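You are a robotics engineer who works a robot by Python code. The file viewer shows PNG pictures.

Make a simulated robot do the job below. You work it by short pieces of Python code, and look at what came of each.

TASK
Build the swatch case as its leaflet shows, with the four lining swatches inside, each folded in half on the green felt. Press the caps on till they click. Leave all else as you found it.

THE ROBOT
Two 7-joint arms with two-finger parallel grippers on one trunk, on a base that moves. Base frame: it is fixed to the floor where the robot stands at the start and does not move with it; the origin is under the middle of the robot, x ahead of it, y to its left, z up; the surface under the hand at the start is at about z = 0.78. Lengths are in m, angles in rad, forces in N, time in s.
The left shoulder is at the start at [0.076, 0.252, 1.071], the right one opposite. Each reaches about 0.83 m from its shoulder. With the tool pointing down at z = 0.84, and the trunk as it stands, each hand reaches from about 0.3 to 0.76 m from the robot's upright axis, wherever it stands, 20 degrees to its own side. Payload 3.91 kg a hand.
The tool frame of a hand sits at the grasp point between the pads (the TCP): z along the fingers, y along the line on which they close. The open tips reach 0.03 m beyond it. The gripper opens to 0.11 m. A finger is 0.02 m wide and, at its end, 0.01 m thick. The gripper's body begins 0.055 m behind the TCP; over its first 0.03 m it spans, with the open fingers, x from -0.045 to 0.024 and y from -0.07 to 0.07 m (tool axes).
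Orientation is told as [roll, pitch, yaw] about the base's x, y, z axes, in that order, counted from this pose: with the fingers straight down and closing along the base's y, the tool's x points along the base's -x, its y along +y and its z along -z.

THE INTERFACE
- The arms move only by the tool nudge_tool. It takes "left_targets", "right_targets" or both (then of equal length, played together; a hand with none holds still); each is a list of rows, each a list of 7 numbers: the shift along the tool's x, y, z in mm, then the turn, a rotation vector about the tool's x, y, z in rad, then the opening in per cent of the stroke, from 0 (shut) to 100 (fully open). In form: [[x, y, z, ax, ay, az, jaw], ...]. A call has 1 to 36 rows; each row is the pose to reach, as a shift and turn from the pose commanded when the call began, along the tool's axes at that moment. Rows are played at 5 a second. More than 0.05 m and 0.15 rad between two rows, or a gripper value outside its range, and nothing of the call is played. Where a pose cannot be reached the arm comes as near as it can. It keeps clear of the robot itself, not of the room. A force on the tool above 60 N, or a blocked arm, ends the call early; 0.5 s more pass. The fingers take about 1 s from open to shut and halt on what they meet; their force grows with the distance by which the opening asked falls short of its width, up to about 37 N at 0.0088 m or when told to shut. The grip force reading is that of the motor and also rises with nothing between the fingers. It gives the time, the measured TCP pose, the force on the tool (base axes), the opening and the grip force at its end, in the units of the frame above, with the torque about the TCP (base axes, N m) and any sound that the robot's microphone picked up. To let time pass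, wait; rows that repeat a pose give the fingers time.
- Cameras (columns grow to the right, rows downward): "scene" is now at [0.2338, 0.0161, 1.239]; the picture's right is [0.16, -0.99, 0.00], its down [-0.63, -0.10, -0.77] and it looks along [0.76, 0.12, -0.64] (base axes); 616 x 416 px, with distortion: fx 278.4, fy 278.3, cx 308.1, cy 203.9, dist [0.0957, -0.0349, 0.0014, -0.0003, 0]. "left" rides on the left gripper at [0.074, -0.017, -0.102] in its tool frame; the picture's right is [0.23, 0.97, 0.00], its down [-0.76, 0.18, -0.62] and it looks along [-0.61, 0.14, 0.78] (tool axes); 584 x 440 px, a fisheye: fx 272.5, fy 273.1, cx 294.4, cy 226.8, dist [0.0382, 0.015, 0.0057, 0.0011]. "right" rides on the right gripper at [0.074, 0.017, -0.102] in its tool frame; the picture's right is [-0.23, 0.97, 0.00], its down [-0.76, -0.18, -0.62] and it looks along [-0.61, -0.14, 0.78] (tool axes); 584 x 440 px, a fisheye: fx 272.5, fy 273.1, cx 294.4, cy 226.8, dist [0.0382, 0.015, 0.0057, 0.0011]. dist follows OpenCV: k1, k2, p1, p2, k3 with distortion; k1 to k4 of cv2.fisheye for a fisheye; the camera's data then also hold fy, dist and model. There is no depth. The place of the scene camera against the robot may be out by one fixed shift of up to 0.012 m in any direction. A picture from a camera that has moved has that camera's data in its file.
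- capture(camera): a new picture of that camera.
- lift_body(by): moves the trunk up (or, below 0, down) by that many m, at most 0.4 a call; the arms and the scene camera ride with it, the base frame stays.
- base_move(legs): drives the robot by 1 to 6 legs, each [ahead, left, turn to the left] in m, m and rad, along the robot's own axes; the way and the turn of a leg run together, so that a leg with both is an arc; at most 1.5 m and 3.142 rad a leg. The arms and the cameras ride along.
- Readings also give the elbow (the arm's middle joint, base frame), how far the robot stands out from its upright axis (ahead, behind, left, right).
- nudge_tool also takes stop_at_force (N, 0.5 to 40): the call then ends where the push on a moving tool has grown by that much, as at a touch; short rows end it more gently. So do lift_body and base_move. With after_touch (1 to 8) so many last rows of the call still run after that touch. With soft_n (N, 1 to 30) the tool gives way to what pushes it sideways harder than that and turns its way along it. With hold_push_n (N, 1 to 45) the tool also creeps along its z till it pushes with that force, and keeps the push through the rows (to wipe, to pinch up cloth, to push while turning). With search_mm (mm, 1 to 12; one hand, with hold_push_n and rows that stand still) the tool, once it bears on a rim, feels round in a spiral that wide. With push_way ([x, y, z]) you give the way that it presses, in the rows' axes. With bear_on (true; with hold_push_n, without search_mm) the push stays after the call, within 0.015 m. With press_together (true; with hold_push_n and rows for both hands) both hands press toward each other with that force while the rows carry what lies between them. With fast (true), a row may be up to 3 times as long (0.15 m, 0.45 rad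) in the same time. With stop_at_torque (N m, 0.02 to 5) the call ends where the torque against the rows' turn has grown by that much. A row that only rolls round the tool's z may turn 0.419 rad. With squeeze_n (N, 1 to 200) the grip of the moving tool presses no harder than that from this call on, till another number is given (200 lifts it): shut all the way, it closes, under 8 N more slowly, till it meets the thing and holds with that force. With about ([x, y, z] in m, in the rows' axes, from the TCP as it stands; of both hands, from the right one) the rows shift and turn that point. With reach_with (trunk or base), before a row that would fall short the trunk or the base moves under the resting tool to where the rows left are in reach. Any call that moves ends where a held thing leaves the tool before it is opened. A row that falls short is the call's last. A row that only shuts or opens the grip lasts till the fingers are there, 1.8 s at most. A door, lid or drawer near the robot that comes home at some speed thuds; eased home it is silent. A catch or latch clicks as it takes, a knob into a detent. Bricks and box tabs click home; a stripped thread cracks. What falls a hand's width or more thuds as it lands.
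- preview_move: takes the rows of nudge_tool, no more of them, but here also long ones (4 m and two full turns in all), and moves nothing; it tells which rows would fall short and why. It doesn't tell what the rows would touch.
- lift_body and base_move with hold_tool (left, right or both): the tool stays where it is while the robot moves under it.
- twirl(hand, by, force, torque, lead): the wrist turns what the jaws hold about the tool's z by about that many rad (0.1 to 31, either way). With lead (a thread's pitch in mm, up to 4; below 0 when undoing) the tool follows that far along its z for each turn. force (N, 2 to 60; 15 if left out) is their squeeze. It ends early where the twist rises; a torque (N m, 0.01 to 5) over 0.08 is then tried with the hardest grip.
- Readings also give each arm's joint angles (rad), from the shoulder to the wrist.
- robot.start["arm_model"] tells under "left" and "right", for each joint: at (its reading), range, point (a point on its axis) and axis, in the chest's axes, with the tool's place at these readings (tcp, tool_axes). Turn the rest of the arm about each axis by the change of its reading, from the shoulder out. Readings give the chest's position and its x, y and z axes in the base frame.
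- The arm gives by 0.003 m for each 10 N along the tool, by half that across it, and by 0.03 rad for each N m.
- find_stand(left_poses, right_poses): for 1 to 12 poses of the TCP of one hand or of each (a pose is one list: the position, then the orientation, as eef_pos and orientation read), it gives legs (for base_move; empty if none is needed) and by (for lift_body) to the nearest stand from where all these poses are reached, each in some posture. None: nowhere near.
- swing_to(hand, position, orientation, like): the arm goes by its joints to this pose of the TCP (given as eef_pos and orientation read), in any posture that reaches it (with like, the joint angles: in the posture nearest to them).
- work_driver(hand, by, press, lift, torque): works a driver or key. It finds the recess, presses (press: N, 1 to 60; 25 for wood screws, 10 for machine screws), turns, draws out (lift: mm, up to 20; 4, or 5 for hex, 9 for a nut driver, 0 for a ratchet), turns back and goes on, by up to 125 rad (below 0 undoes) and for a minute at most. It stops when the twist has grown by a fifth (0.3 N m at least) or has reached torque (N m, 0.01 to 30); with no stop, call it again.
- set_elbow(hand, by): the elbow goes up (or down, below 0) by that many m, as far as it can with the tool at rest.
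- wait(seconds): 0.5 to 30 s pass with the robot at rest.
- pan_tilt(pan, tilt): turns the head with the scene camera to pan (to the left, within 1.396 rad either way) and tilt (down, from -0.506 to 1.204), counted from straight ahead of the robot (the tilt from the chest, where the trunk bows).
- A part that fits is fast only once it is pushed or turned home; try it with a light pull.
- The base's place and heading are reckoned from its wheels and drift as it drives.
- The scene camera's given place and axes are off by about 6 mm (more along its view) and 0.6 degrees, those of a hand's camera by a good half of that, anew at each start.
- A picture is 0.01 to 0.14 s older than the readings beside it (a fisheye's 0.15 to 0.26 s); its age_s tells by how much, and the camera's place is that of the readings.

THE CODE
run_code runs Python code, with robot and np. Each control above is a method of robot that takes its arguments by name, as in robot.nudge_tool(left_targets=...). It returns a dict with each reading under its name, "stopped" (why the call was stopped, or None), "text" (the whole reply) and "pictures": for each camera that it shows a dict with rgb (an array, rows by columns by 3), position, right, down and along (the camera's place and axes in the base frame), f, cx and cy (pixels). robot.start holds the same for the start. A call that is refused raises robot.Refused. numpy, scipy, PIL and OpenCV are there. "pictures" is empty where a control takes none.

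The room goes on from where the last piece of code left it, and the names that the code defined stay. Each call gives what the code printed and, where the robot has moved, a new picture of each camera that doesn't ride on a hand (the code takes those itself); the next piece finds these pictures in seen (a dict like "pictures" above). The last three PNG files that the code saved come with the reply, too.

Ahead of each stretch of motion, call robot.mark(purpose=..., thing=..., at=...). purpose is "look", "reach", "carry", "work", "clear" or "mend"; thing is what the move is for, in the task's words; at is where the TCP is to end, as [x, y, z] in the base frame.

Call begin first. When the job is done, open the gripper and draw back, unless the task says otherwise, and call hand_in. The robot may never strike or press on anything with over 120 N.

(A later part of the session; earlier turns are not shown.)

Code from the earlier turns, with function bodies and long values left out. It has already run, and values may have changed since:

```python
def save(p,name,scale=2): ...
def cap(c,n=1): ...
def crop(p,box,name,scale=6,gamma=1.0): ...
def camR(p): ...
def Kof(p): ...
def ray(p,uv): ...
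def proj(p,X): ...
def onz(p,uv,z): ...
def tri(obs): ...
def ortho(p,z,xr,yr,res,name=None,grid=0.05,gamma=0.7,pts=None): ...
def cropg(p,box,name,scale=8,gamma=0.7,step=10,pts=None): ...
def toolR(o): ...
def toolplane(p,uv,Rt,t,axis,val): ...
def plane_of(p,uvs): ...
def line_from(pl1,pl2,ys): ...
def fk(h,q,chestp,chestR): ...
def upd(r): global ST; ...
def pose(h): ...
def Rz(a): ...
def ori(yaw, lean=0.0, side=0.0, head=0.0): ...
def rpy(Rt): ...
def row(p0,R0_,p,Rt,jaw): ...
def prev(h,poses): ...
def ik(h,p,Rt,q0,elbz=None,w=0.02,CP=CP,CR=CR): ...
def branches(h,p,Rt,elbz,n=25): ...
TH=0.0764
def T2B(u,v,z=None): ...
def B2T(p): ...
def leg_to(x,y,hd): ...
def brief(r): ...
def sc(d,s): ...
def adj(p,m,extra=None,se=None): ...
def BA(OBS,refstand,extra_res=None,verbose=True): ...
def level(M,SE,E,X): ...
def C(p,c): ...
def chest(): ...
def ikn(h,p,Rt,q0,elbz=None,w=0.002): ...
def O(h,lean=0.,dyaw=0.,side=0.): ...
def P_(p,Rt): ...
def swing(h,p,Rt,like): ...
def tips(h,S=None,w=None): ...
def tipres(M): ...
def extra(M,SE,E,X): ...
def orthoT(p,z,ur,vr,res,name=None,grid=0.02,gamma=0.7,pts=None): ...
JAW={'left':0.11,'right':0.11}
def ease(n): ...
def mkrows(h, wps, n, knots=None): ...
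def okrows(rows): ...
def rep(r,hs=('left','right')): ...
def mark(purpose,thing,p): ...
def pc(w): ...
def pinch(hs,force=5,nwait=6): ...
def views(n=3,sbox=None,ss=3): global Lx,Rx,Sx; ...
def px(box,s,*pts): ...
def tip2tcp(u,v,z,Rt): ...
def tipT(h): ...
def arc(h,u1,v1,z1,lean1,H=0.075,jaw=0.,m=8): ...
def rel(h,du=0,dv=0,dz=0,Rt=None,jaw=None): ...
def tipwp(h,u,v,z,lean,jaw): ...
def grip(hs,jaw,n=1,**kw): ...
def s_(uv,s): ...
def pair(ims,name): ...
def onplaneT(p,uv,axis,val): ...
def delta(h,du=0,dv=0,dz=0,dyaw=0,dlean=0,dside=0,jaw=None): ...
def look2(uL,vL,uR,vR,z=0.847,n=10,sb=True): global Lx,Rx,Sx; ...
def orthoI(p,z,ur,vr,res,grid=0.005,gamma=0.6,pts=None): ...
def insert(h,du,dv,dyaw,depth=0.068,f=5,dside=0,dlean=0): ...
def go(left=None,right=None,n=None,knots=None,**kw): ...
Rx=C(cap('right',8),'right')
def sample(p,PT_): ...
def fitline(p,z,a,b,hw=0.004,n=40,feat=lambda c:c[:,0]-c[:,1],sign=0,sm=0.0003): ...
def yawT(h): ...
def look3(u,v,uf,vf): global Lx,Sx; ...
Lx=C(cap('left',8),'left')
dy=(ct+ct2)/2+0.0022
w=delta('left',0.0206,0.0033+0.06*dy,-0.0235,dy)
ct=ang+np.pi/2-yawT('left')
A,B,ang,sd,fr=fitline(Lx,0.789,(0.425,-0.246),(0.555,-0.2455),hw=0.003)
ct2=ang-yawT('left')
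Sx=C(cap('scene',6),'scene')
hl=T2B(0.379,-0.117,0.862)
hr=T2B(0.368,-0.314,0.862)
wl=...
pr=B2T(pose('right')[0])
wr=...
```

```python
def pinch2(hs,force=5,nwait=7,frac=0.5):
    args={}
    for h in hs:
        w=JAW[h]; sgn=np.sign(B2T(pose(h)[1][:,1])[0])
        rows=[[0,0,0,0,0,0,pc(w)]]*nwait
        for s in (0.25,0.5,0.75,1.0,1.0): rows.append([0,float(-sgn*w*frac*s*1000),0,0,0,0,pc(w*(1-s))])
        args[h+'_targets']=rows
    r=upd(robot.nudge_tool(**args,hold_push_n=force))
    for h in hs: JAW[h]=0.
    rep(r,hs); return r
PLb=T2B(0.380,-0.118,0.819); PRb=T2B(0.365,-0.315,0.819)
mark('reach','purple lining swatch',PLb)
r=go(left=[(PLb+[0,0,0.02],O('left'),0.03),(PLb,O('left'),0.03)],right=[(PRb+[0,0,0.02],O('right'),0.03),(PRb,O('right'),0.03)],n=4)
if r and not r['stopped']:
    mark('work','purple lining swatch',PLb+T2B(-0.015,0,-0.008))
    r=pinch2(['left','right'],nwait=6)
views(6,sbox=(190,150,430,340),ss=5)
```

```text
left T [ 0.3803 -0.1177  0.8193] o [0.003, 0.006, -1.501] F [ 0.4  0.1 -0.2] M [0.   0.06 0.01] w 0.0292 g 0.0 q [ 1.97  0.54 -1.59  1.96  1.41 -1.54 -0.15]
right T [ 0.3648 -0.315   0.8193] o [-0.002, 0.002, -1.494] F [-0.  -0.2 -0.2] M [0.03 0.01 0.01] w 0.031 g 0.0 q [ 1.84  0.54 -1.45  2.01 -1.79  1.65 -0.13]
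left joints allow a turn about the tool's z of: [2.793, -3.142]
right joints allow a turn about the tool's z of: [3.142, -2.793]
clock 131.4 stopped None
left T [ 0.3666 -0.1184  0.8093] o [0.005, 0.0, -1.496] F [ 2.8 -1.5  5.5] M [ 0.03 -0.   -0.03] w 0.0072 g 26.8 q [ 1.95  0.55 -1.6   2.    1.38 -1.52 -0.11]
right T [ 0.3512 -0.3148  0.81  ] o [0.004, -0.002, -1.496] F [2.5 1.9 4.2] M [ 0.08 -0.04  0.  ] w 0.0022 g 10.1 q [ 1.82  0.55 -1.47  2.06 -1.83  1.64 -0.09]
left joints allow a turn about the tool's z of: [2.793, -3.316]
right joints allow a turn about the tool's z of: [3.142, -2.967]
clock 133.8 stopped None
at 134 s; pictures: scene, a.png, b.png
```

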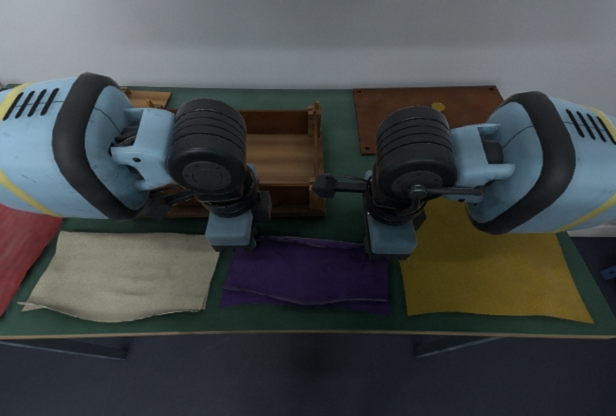

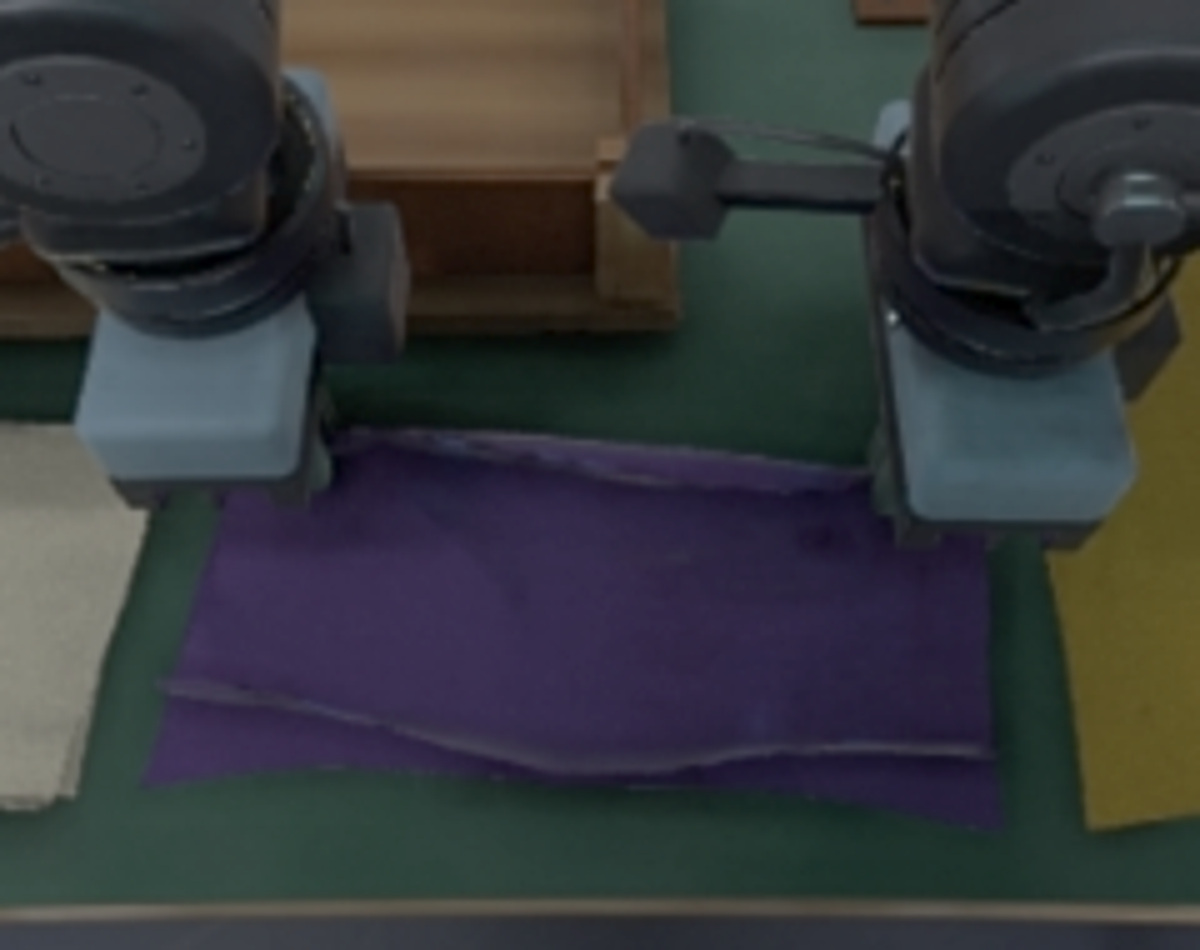

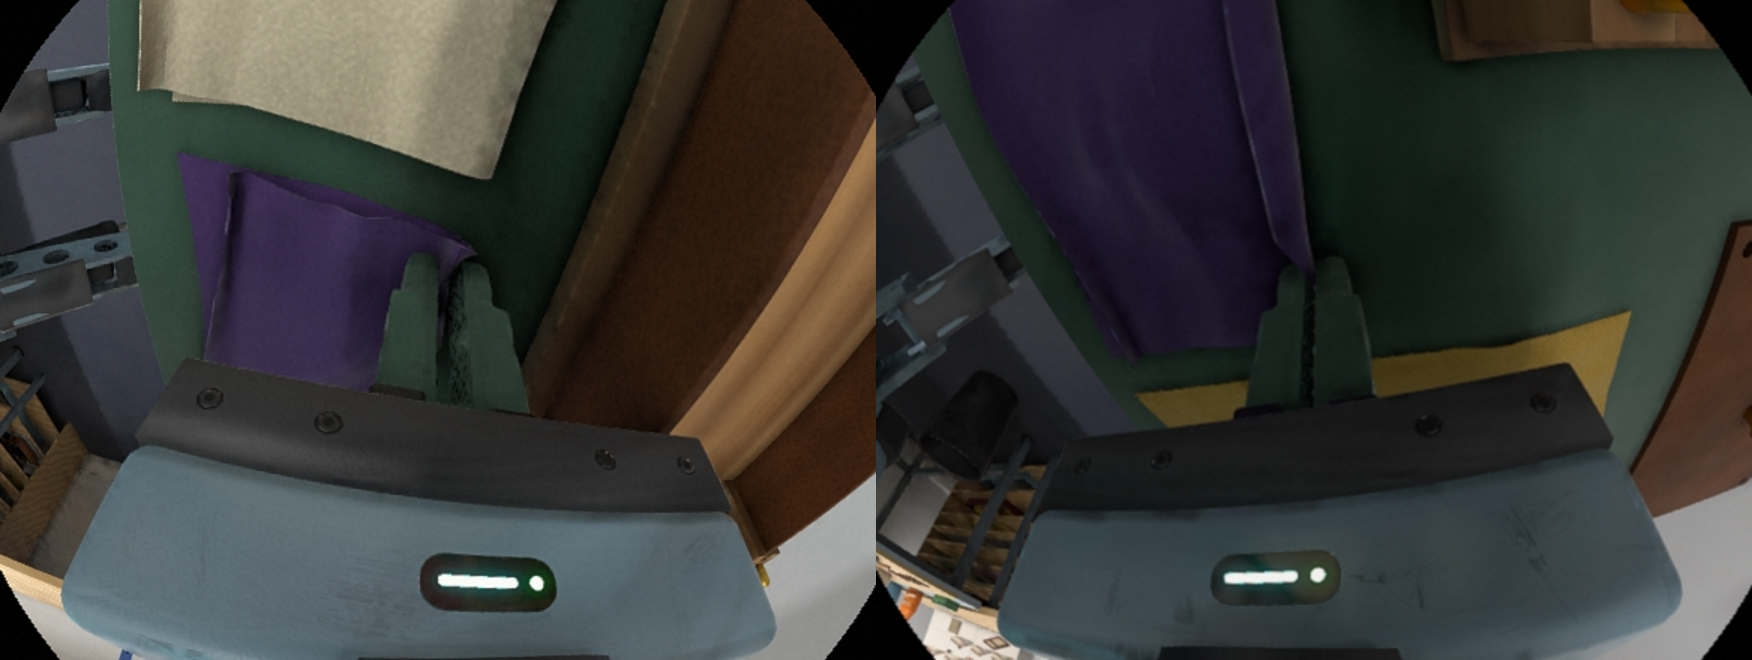

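```python
w={}
for h,v in (('left',-0.118),('right',-0.315)):
    t=tipT(h)
    w[h]=[tipwp(h,t[0]-0.002,v,0.80,0.0,0.),tipwp(h,0.345,v,0.88,0.1,0.),tipwp(h,0.385,v,0.975,0.25,0.)]
mark('carry','purple lining swatch',w['left'][-1][0])
r=go(**w,knots=[0,0.18,0.55,1],n=13)
views(6)
```

```text
left T [ 0.3768 -0.1178  1.0011] o [0.249, 0.002, -1.497] F [ 0.3 -1.1 -0.3] M [-0.02  0.04 -0.03] w 0.002 g 37.0 q [ 2.27  0.55 -1.36  2.09  1.57 -1.75 -0.04]
right T [ 0.3766 -0.3152  1.0019] o [0.248, 0.005, -1.494] F [0.5 1.5 0.7] M [-0.02  0.1   0.01] w 0.0022 g 9.8 q [ 2.26  0.55 -1.35  2.09 -1.57  1.75 -0.04]
left joints allow a turn about the tool's z of: [2.967, -2.967]
right joints allow a turn about the tool's z of: [2.967, -2.967]
clock 136.9 stopped None
at 137 s; pictures: scene, a.png, b.png
```

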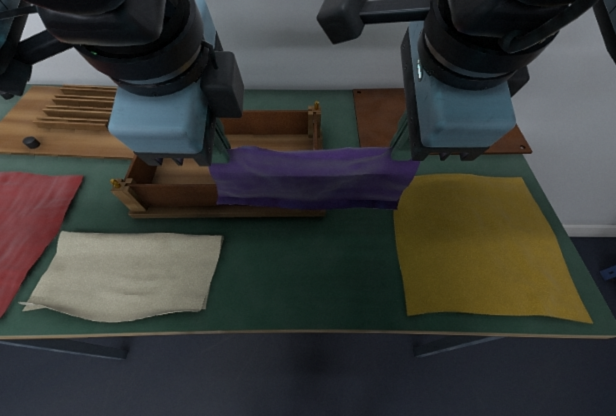

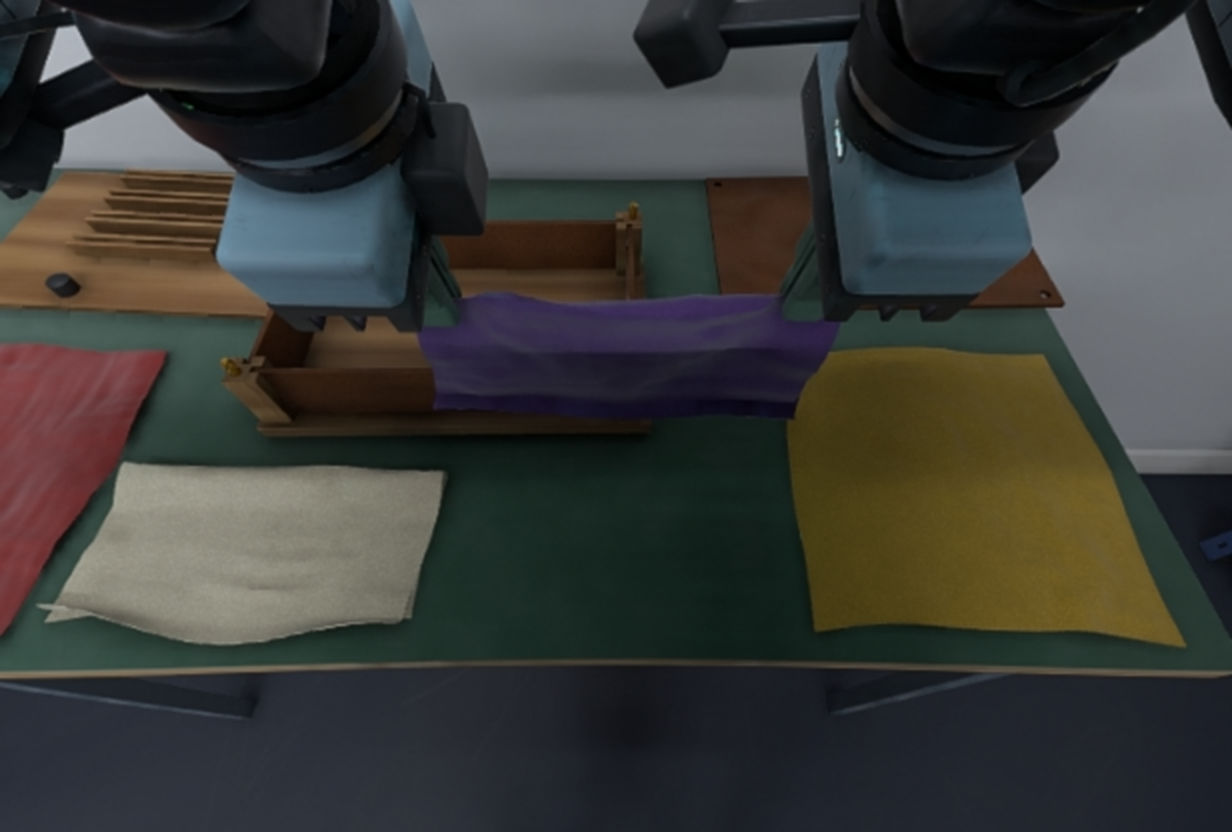

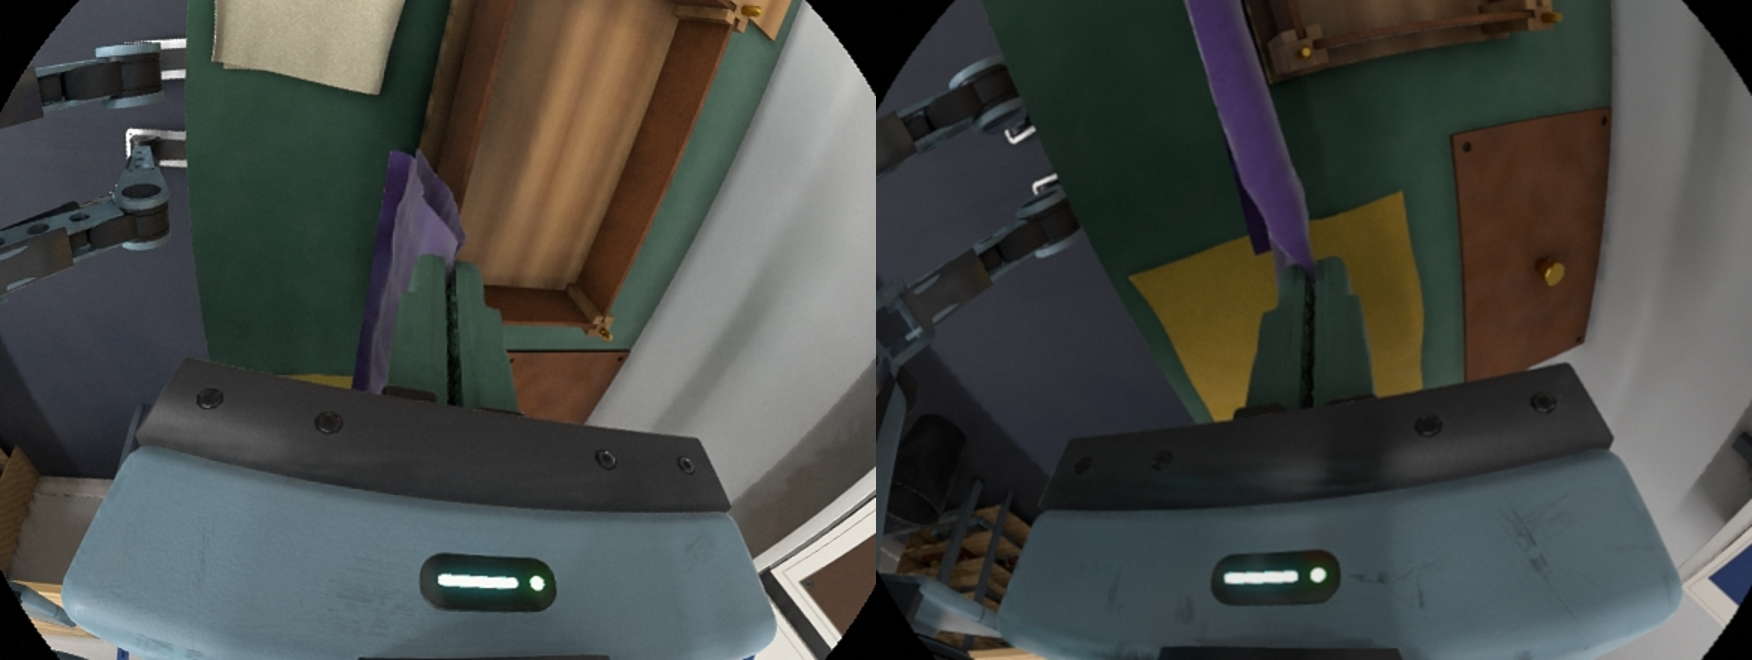

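```python
Sx=C(cap('scene',14),'scene'); Lx=C(cap('left',14),'left'); Rx=C(cap('right',14),'right')
cropg(Sx,(195,130,430,225),'a.png',7,0.45)
pair([cropg(Lx,(225,85,330,270),None,6,0.45),cropg(Rx,(195,0,310,190),None,6,0.45)],'b.png')
```

```text
at 137 s; pictures: a.png, b.png
```

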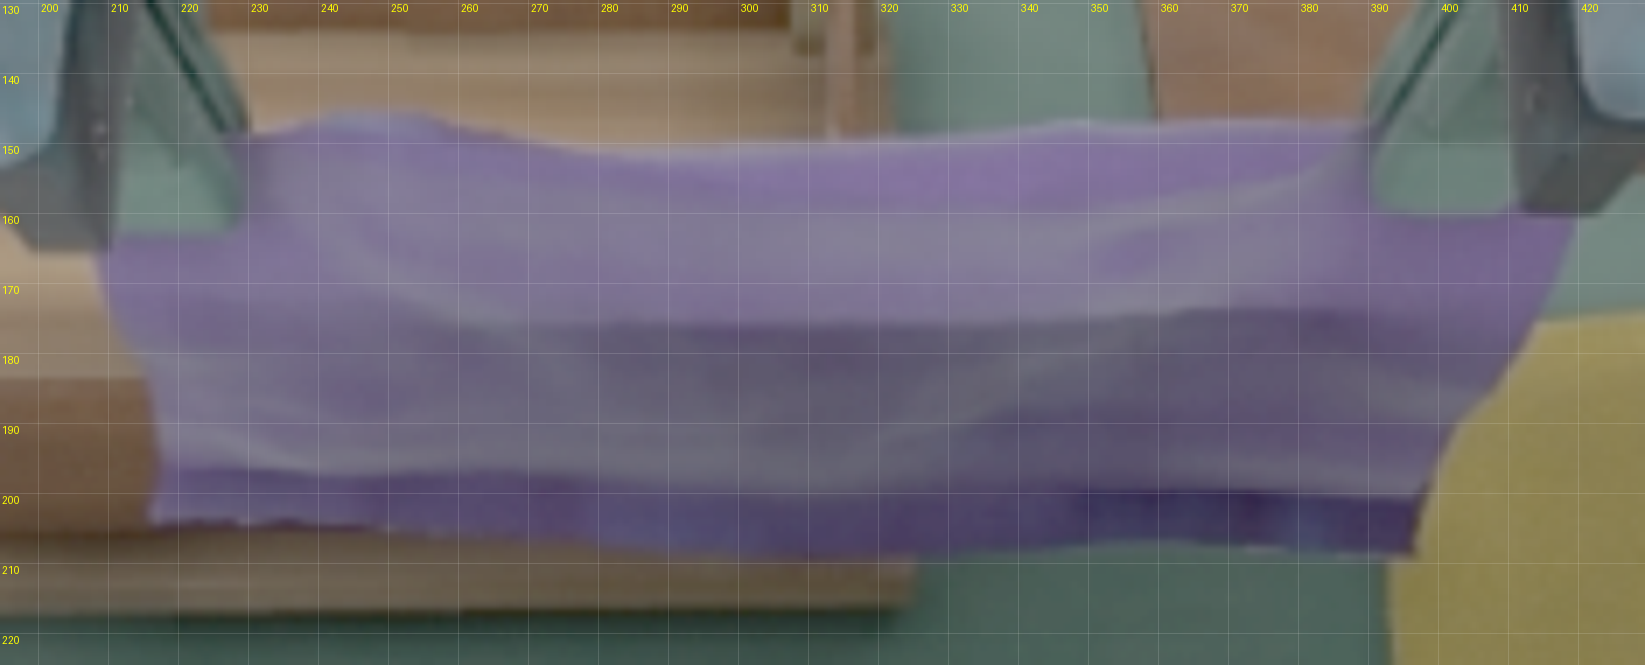

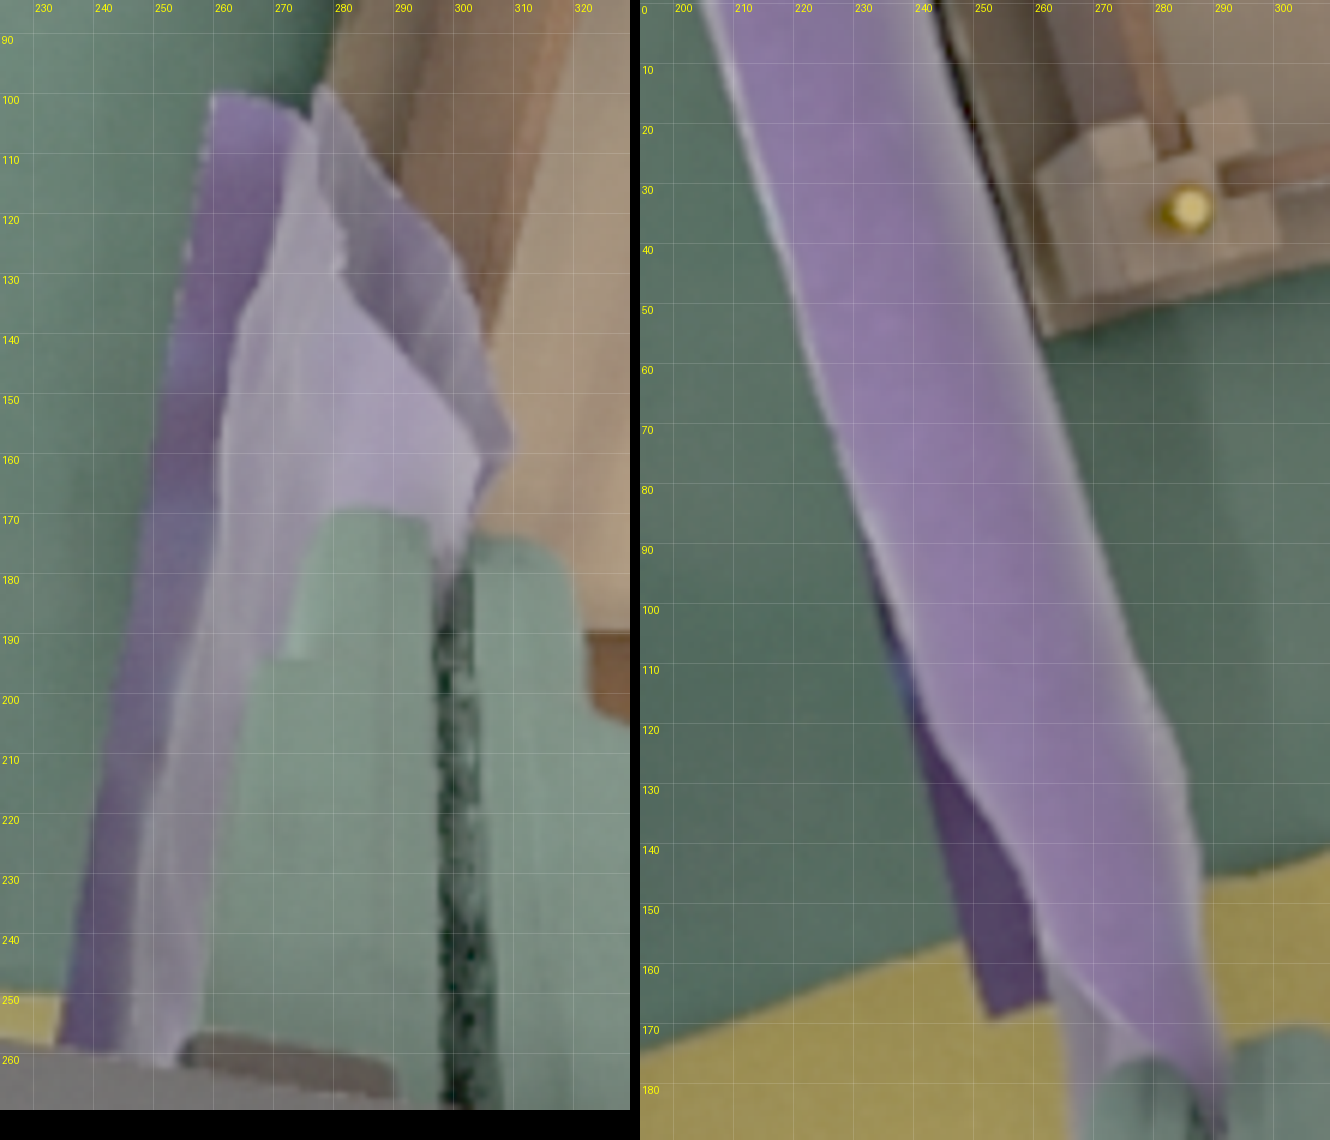

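```python
Xh,res=tri([(Sx,(216,204.3)),(Lx,(259.3,100))]); print(B2T(Xh),res, tipT('left'))
Xr,res=tri([(Sx,(396.3,209)),(Rx,(252.5,169.5))]); print(B2T(Xr),res, tipT('right'))
print('back corner',onplaneT(Lx,[(277.5,99)],1,B2T(Xh)[1]),'root',onplaneT(Lx,[(275,105)],1,B2T(Xh)[1]))
def drive(u,v):
    xy=T2B(u,v); r=upd(robot.base_move(legs=[leg_to(xy[0],xy[1],TH)])); rep(r); print('base',B2T([*r['robot x, y, heading'][:2],0])[:2],r['robot x, y, heading'][2]); return r
if min(Xh[2],Xr[2])>0.872:
    mark('carry','purple lining swatch',T2B(0.55,0.017,0.83))
    r=drive(-0.02,-0.085)
    views(6)
```

```text
[ 0.3706 -0.0925  0.8844] [array([ 0.7, -0.8]), array([-1.2, -1.2])] [ 0.3842 -0.1178  0.972 ]
[ 0.3623 -0.3334  0.8839] [array([ 0.5, -0.1]), array([-0.3, -0.7])] [ 0.384  -0.315   0.9728]
back corner [[ 0.3879 -0.0925  0.8757]] root [[ 0.3817 -0.0925  0.8974]]
left T [0.4234 0.0121 1.0011] o [0.248, 0.004, -1.496] F [ 0.1 -0.8 -0.3] M [-0.04  0.04 -0.03] w 0.002 g 37.2 q [ 2.27  0.55 -1.37  2.09  1.57 -1.75 -0.04]
right T [ 0.4239 -0.1849  1.0017] o [0.248, 0.005, -1.492] F [0.5 0.8 0.4] M [0.04 0.1  0.02] w 0.0022 g 9.2 q [ 2.26  0.55 -1.35  2.09 -1.57  1.75 -0.04]
clock 139.3 stopped None
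base [-0.0211 -0.0888] 0.079
at 140 s; pictures: scene, a.png, b.png
```

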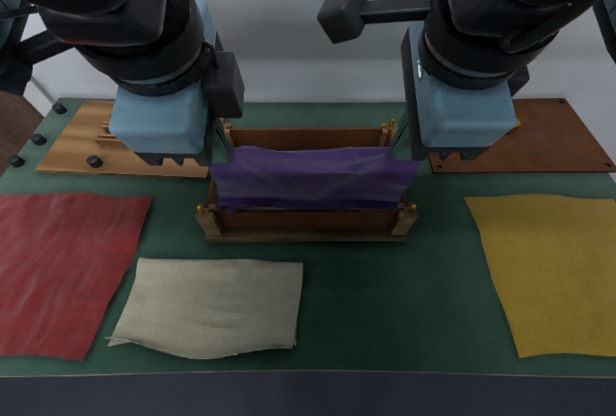

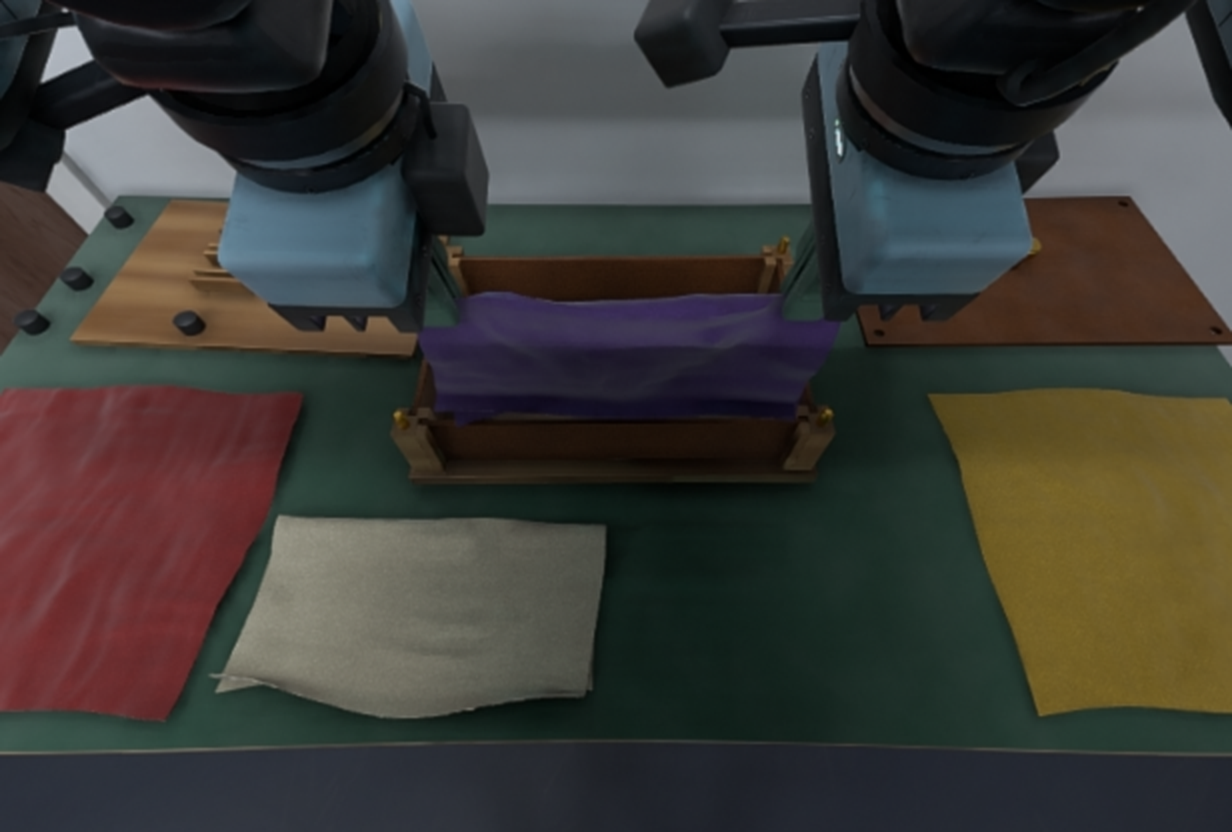

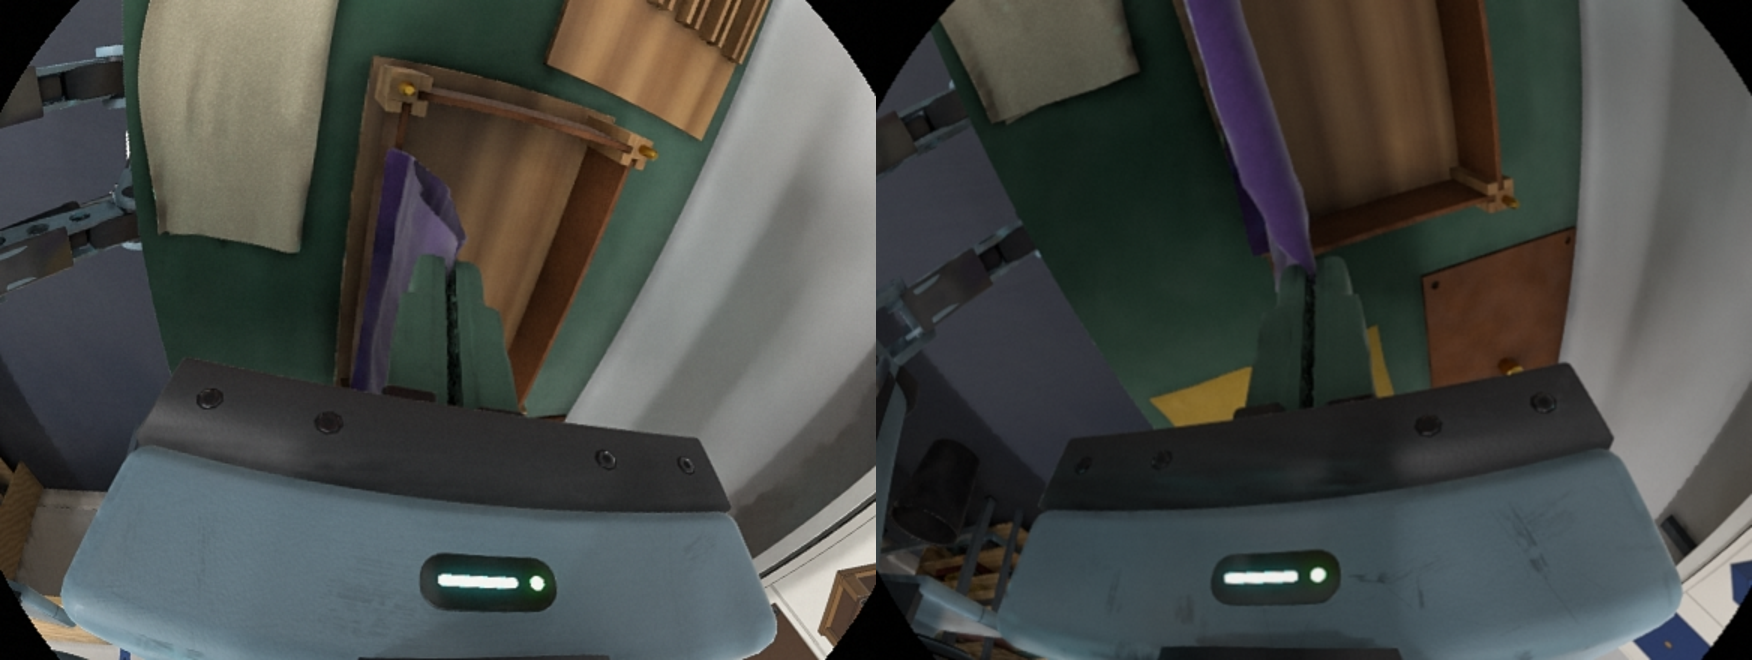

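```python
print('scene',B2T(onz(Sx,[s_((400,414),2),s_((828,414),2),s_((785,241),2)],0.8635)))
print('left',B2T(onz(Lx,[s_((408,89),1.5),s_((654,155),1.5)],0.8635)))
print('right',B2T(onz(Rx,[s_((1515-876,203),1.5)],0.8635)))
print(tipT('left'),tipT('right'))
Sx=C(cap('scene',10),'scene'); Lx=C(cap('left',10),'left')
cropg(Sx,(190,130,430,245),'a.png',7,0.45)
cropg(Lx,(225,30,330,270),'b.png',5,0.45)
```

```text
scene [[ 0.4256  0.0698  0.8635]
 [ 0.4262 -0.2335  0.8635]
 [ 0.6049 -0.2311  0.8635]]
left [[0.4264 0.0693 0.8635]
 [0.608  0.0708 0.8635]]
right [[ 0.6054 -0.2299  0.8635]]
[0.4307 0.0122 0.972 ] [ 0.4313 -0.1847  0.9726]
at 140 s; pictures: a.png, b.png
```

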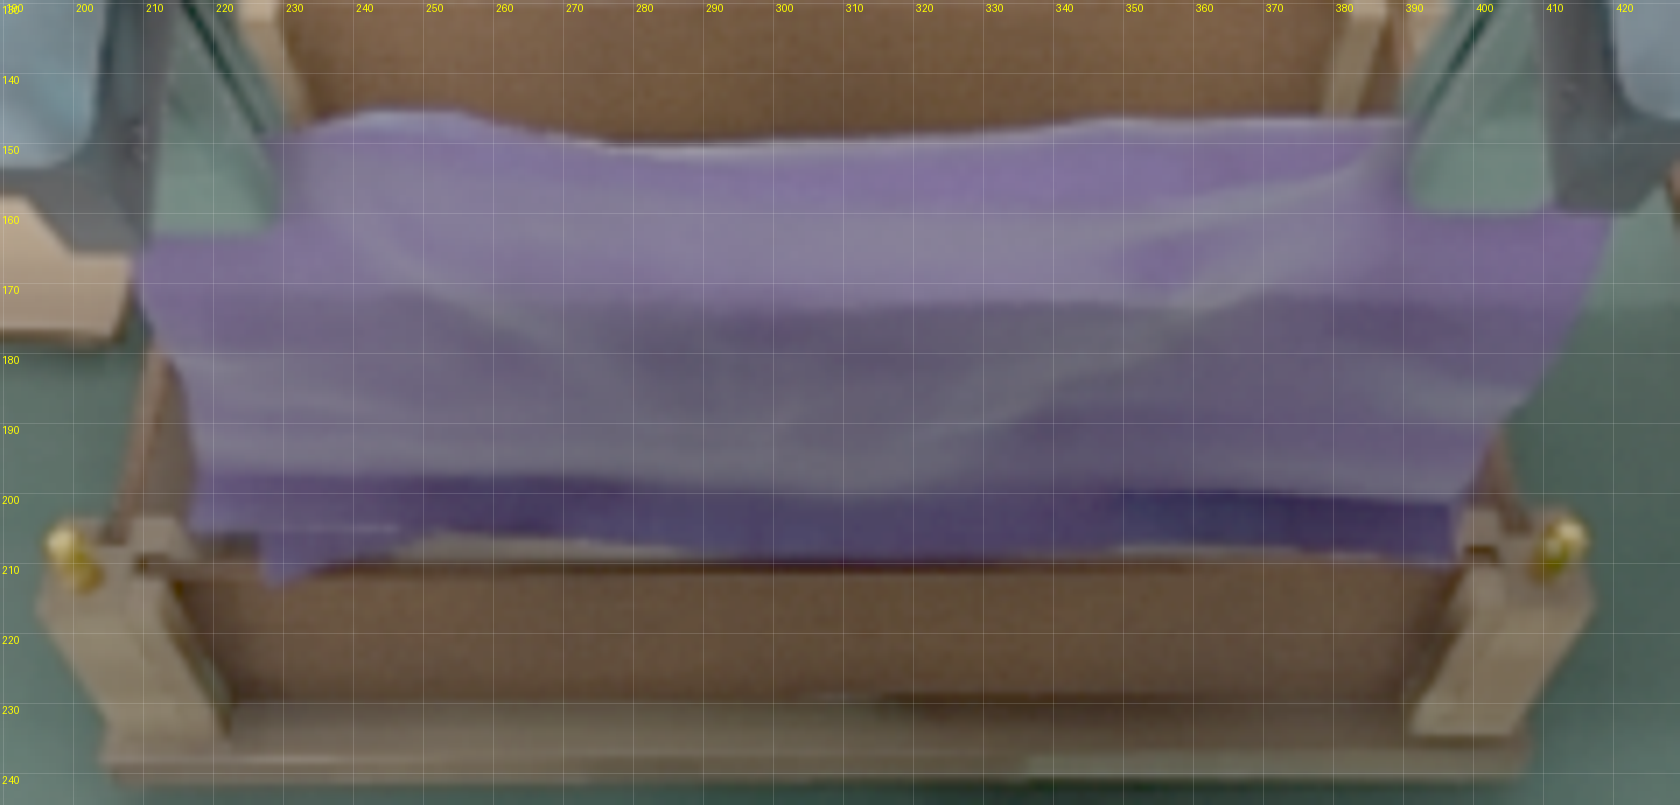

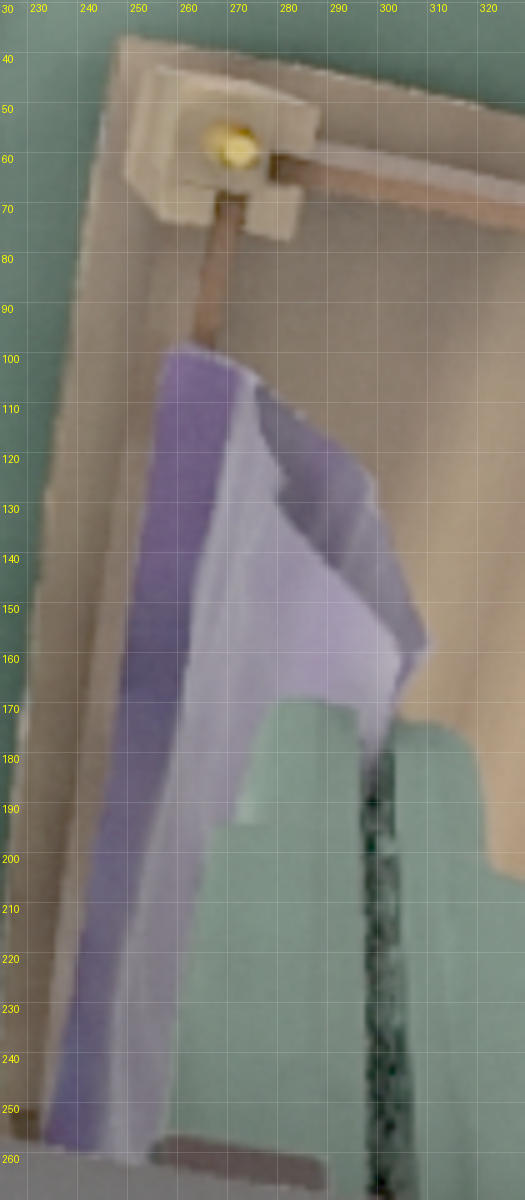

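```python
print(B2T(tri([(Sx,(228,213.3)),(Lx,(262,98))])[0]))
def laypath(h,v,u0,zf,L=0.10,du=0.0):
    # u0: where the free edges land; zf: height of what it is laid on
    pts=[(u0+0.008,zf+0.165,0.15),(u0+0.008,zf+L+0.022,0.05),(u0+0.018,zf+L-0.005,-0.02),(u0+0.045,zf+0.062,-0.14),(u0+0.075,zf+0.032,-0.26),(u0+L-0.002,zf+0.013,-0.33)]
    return [tipwp(h,u+du,v,z,l,0.) for u,z,l in pts]
wl=laypath('left',0.0175,0.454,0.790); wr=laypath('right',-0.1795,0.454,0.790)
mark('carry','purple lining swatch',wl[-1][0])
r=go(left=wl,right=wr,n=20)
views(6)
pair([orthoI(Lx,0.795,(0.42,0.62),(-0.08,0.08),0.0002,grid=0.01,gamma=0.5),orthoI(Rx,0.795,(0.42,0.62),(-0.25,-0.09),0.0002,grid=0.01,gamma=0.5)],'c.png')
```

```text
[0.4258 0.033  0.848 ]
left T [0.5621 0.0178 0.8311] o [-0.328, -0.004, -1.496] F [ 0.4 -1.2  0. ] M [-0.03  0.03  0.03] w 0.002 g 37.0 q [ 1.98  0.23 -1.49  1.    1.66 -1.76 -0.78]
right T [ 0.5621 -0.1791  0.8315] o [-0.328, -0.002, -1.492] F [-0.6  0.5 -0.3] M [ 0.11 -0.06 -0.02] w 0.0022 g 9.0 q [ 1.98  0.2  -1.48  0.99 -1.49  1.77 -0.77]
left joints allow a turn about the tool's z of: [2.094, -3.84]
right joints allow a turn about the tool's z of: [3.84, -2.094]
clock 145.6 stopped None
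at 146 s; pictures: scene, a.png, b.png, c.png
```

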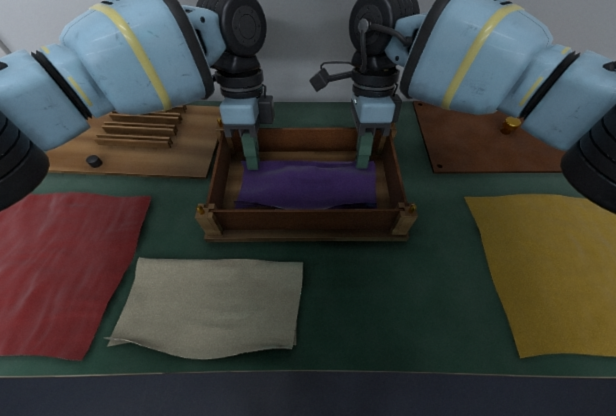

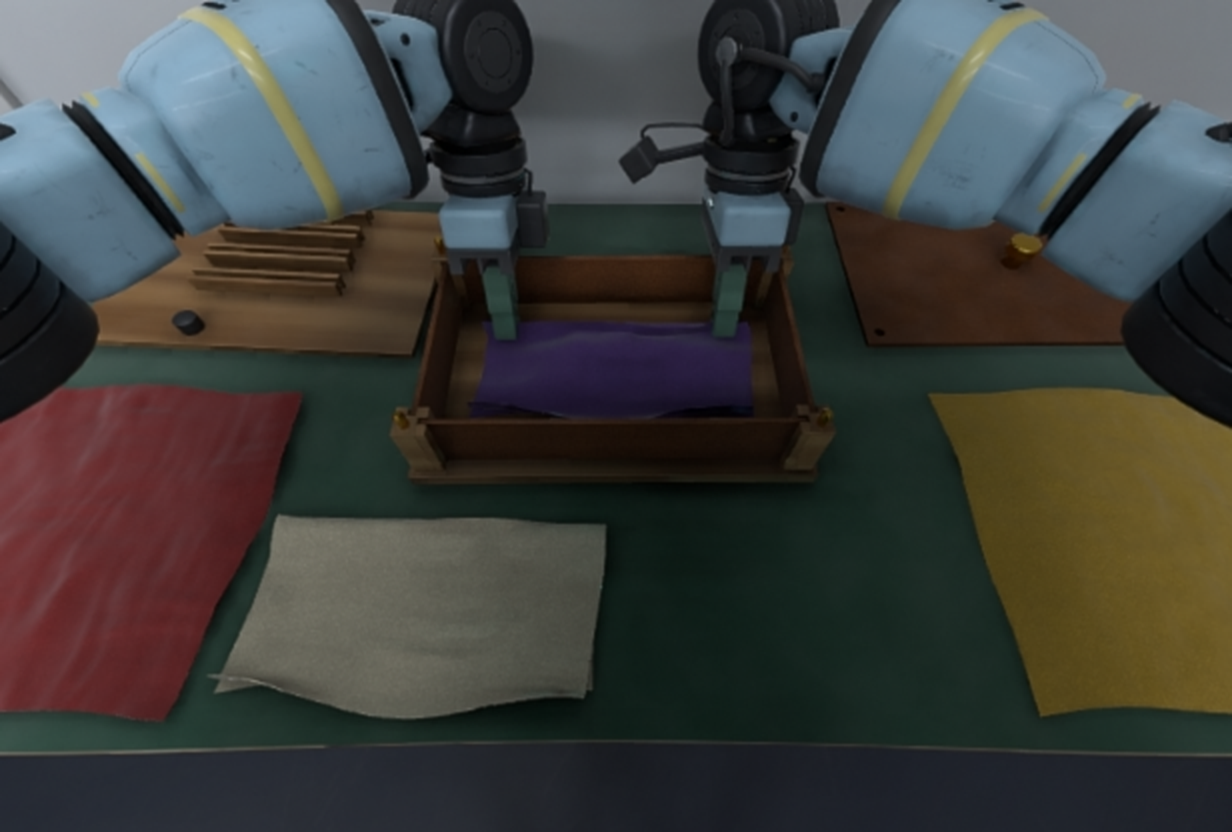

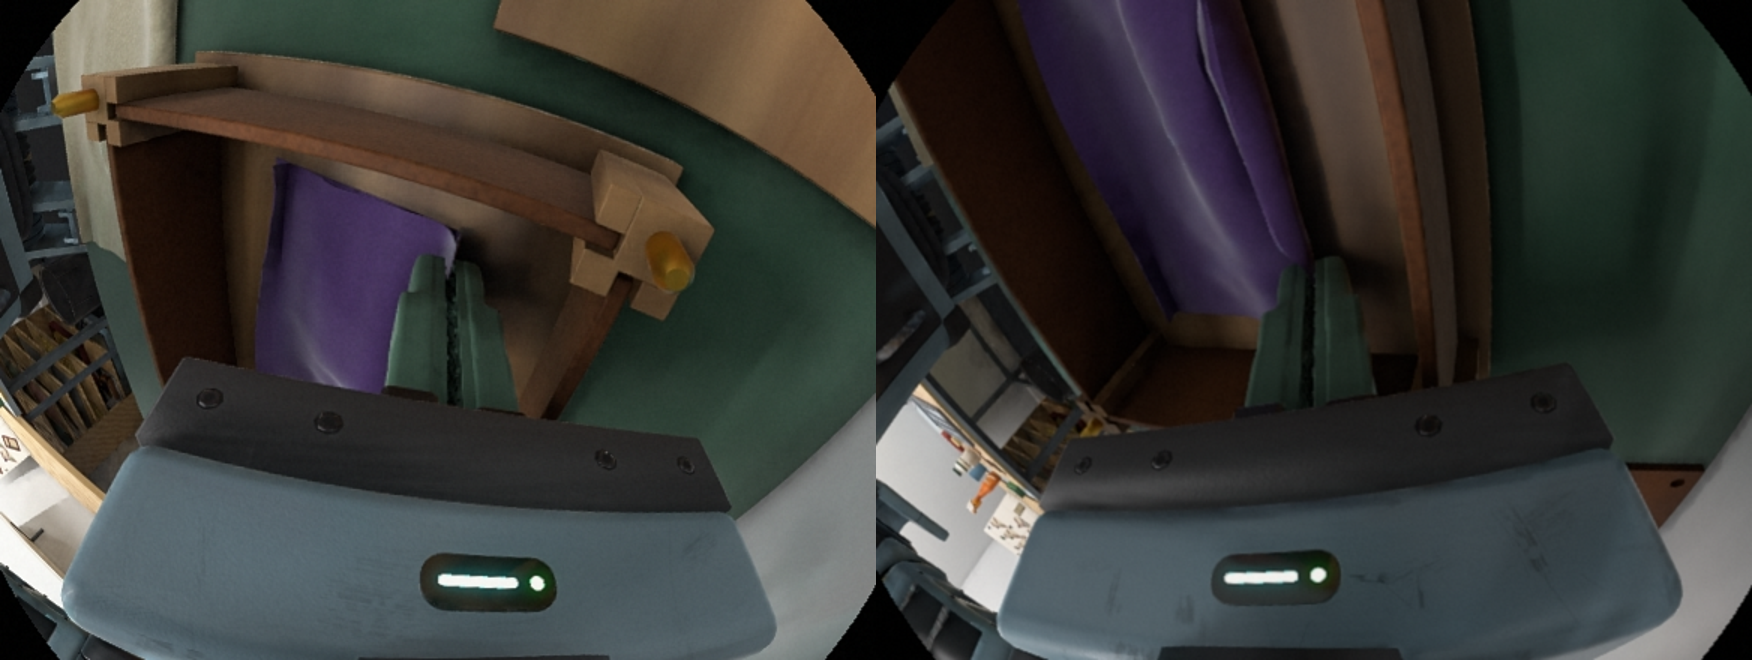

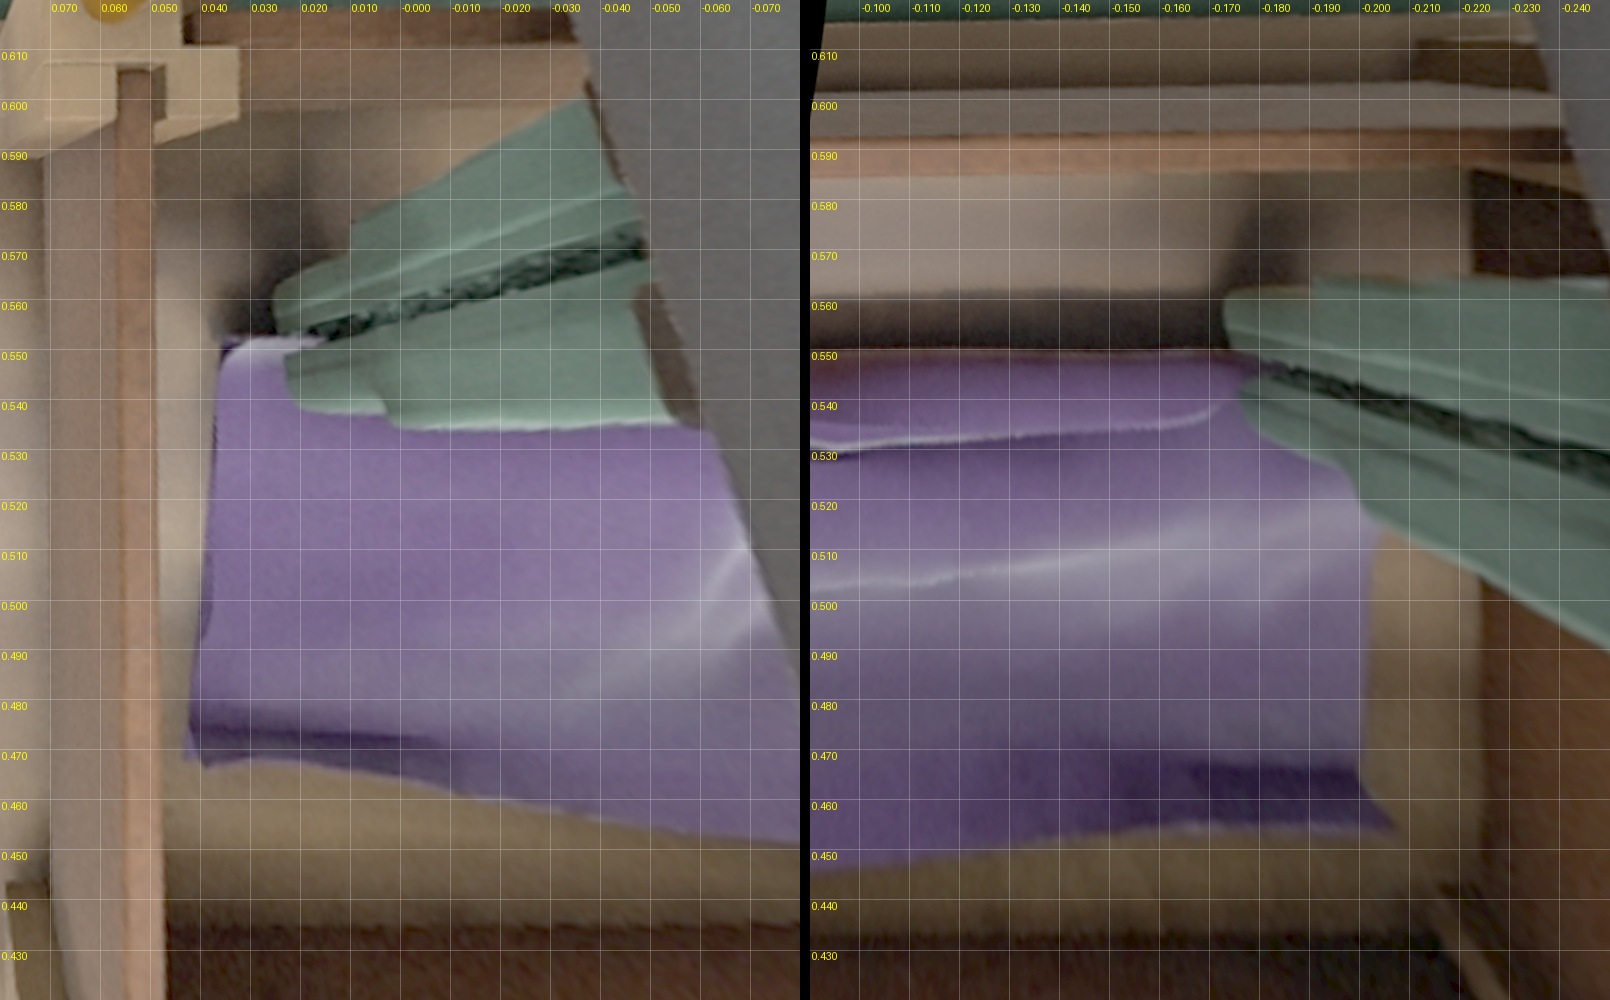

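```python
w={}
for h in ('left','right'):
    t=tipT(h)
    w[h]=[tipwp(h,t[0]+0.004,t[1],t[2]-0.001,-0.27,0.012),tipwp(h,t[0]+0.011,t[1],t[2]-0.002,-0.12,0.015),tipwp(h,0.571,t[1],t[2]-0.002,0.02,0.015),tipwp(h,0.571,t[1],t[2]+0.02,0.05,0.015),tipwp(h,0.555,t[1],0.875,0.05,0.02)]
mark('clear','purple lining swatch',w['left'][-1][0])
r=go(**w,knots=[0,0.18,0.36,0.55,0.72,1],n=12)
views(8)
pair([orthoI(Lx,0.795,(0.42,0.62),(-0.08,0.08),0.0002,grid=0.01,gamma=0.5),orthoI(Rx,0.795,(0.42,0.62),(-0.25,-0.09),0.0002,grid=0.01,gamma=0.5)],'c.png')
cropg(Sx,(190,115,430,245),'a.png',7,0.45,step=0)
```

```text
left T [0.5542 0.0186 0.9052] o [0.049, 0.0, -1.496] F [ 0.4 -0.  -0.3] M [0.01 0.05 0.  ] w 0.02 g 0.0 q [ 2.11  0.42 -1.49  1.49  1.51 -1.62 -0.5 ]
right T [ 0.5539 -0.1803  0.9048] o [0.047, 0.002, -1.499] F [ 0.2 -0.2  0. ] M [0.03 0.03 0.01] w 0.0212 g 0.1 q [ 2.11  0.39 -1.48  1.48 -1.63  1.63 -0.48]
left joints allow a turn about the tool's z of: [2.443, -3.491]
right joints allow a turn about the tool's z of: [3.491, -2.443]
clock 148.5 stopped None
at 149 s; pictures: scene, b.png, c.png, a.png
```

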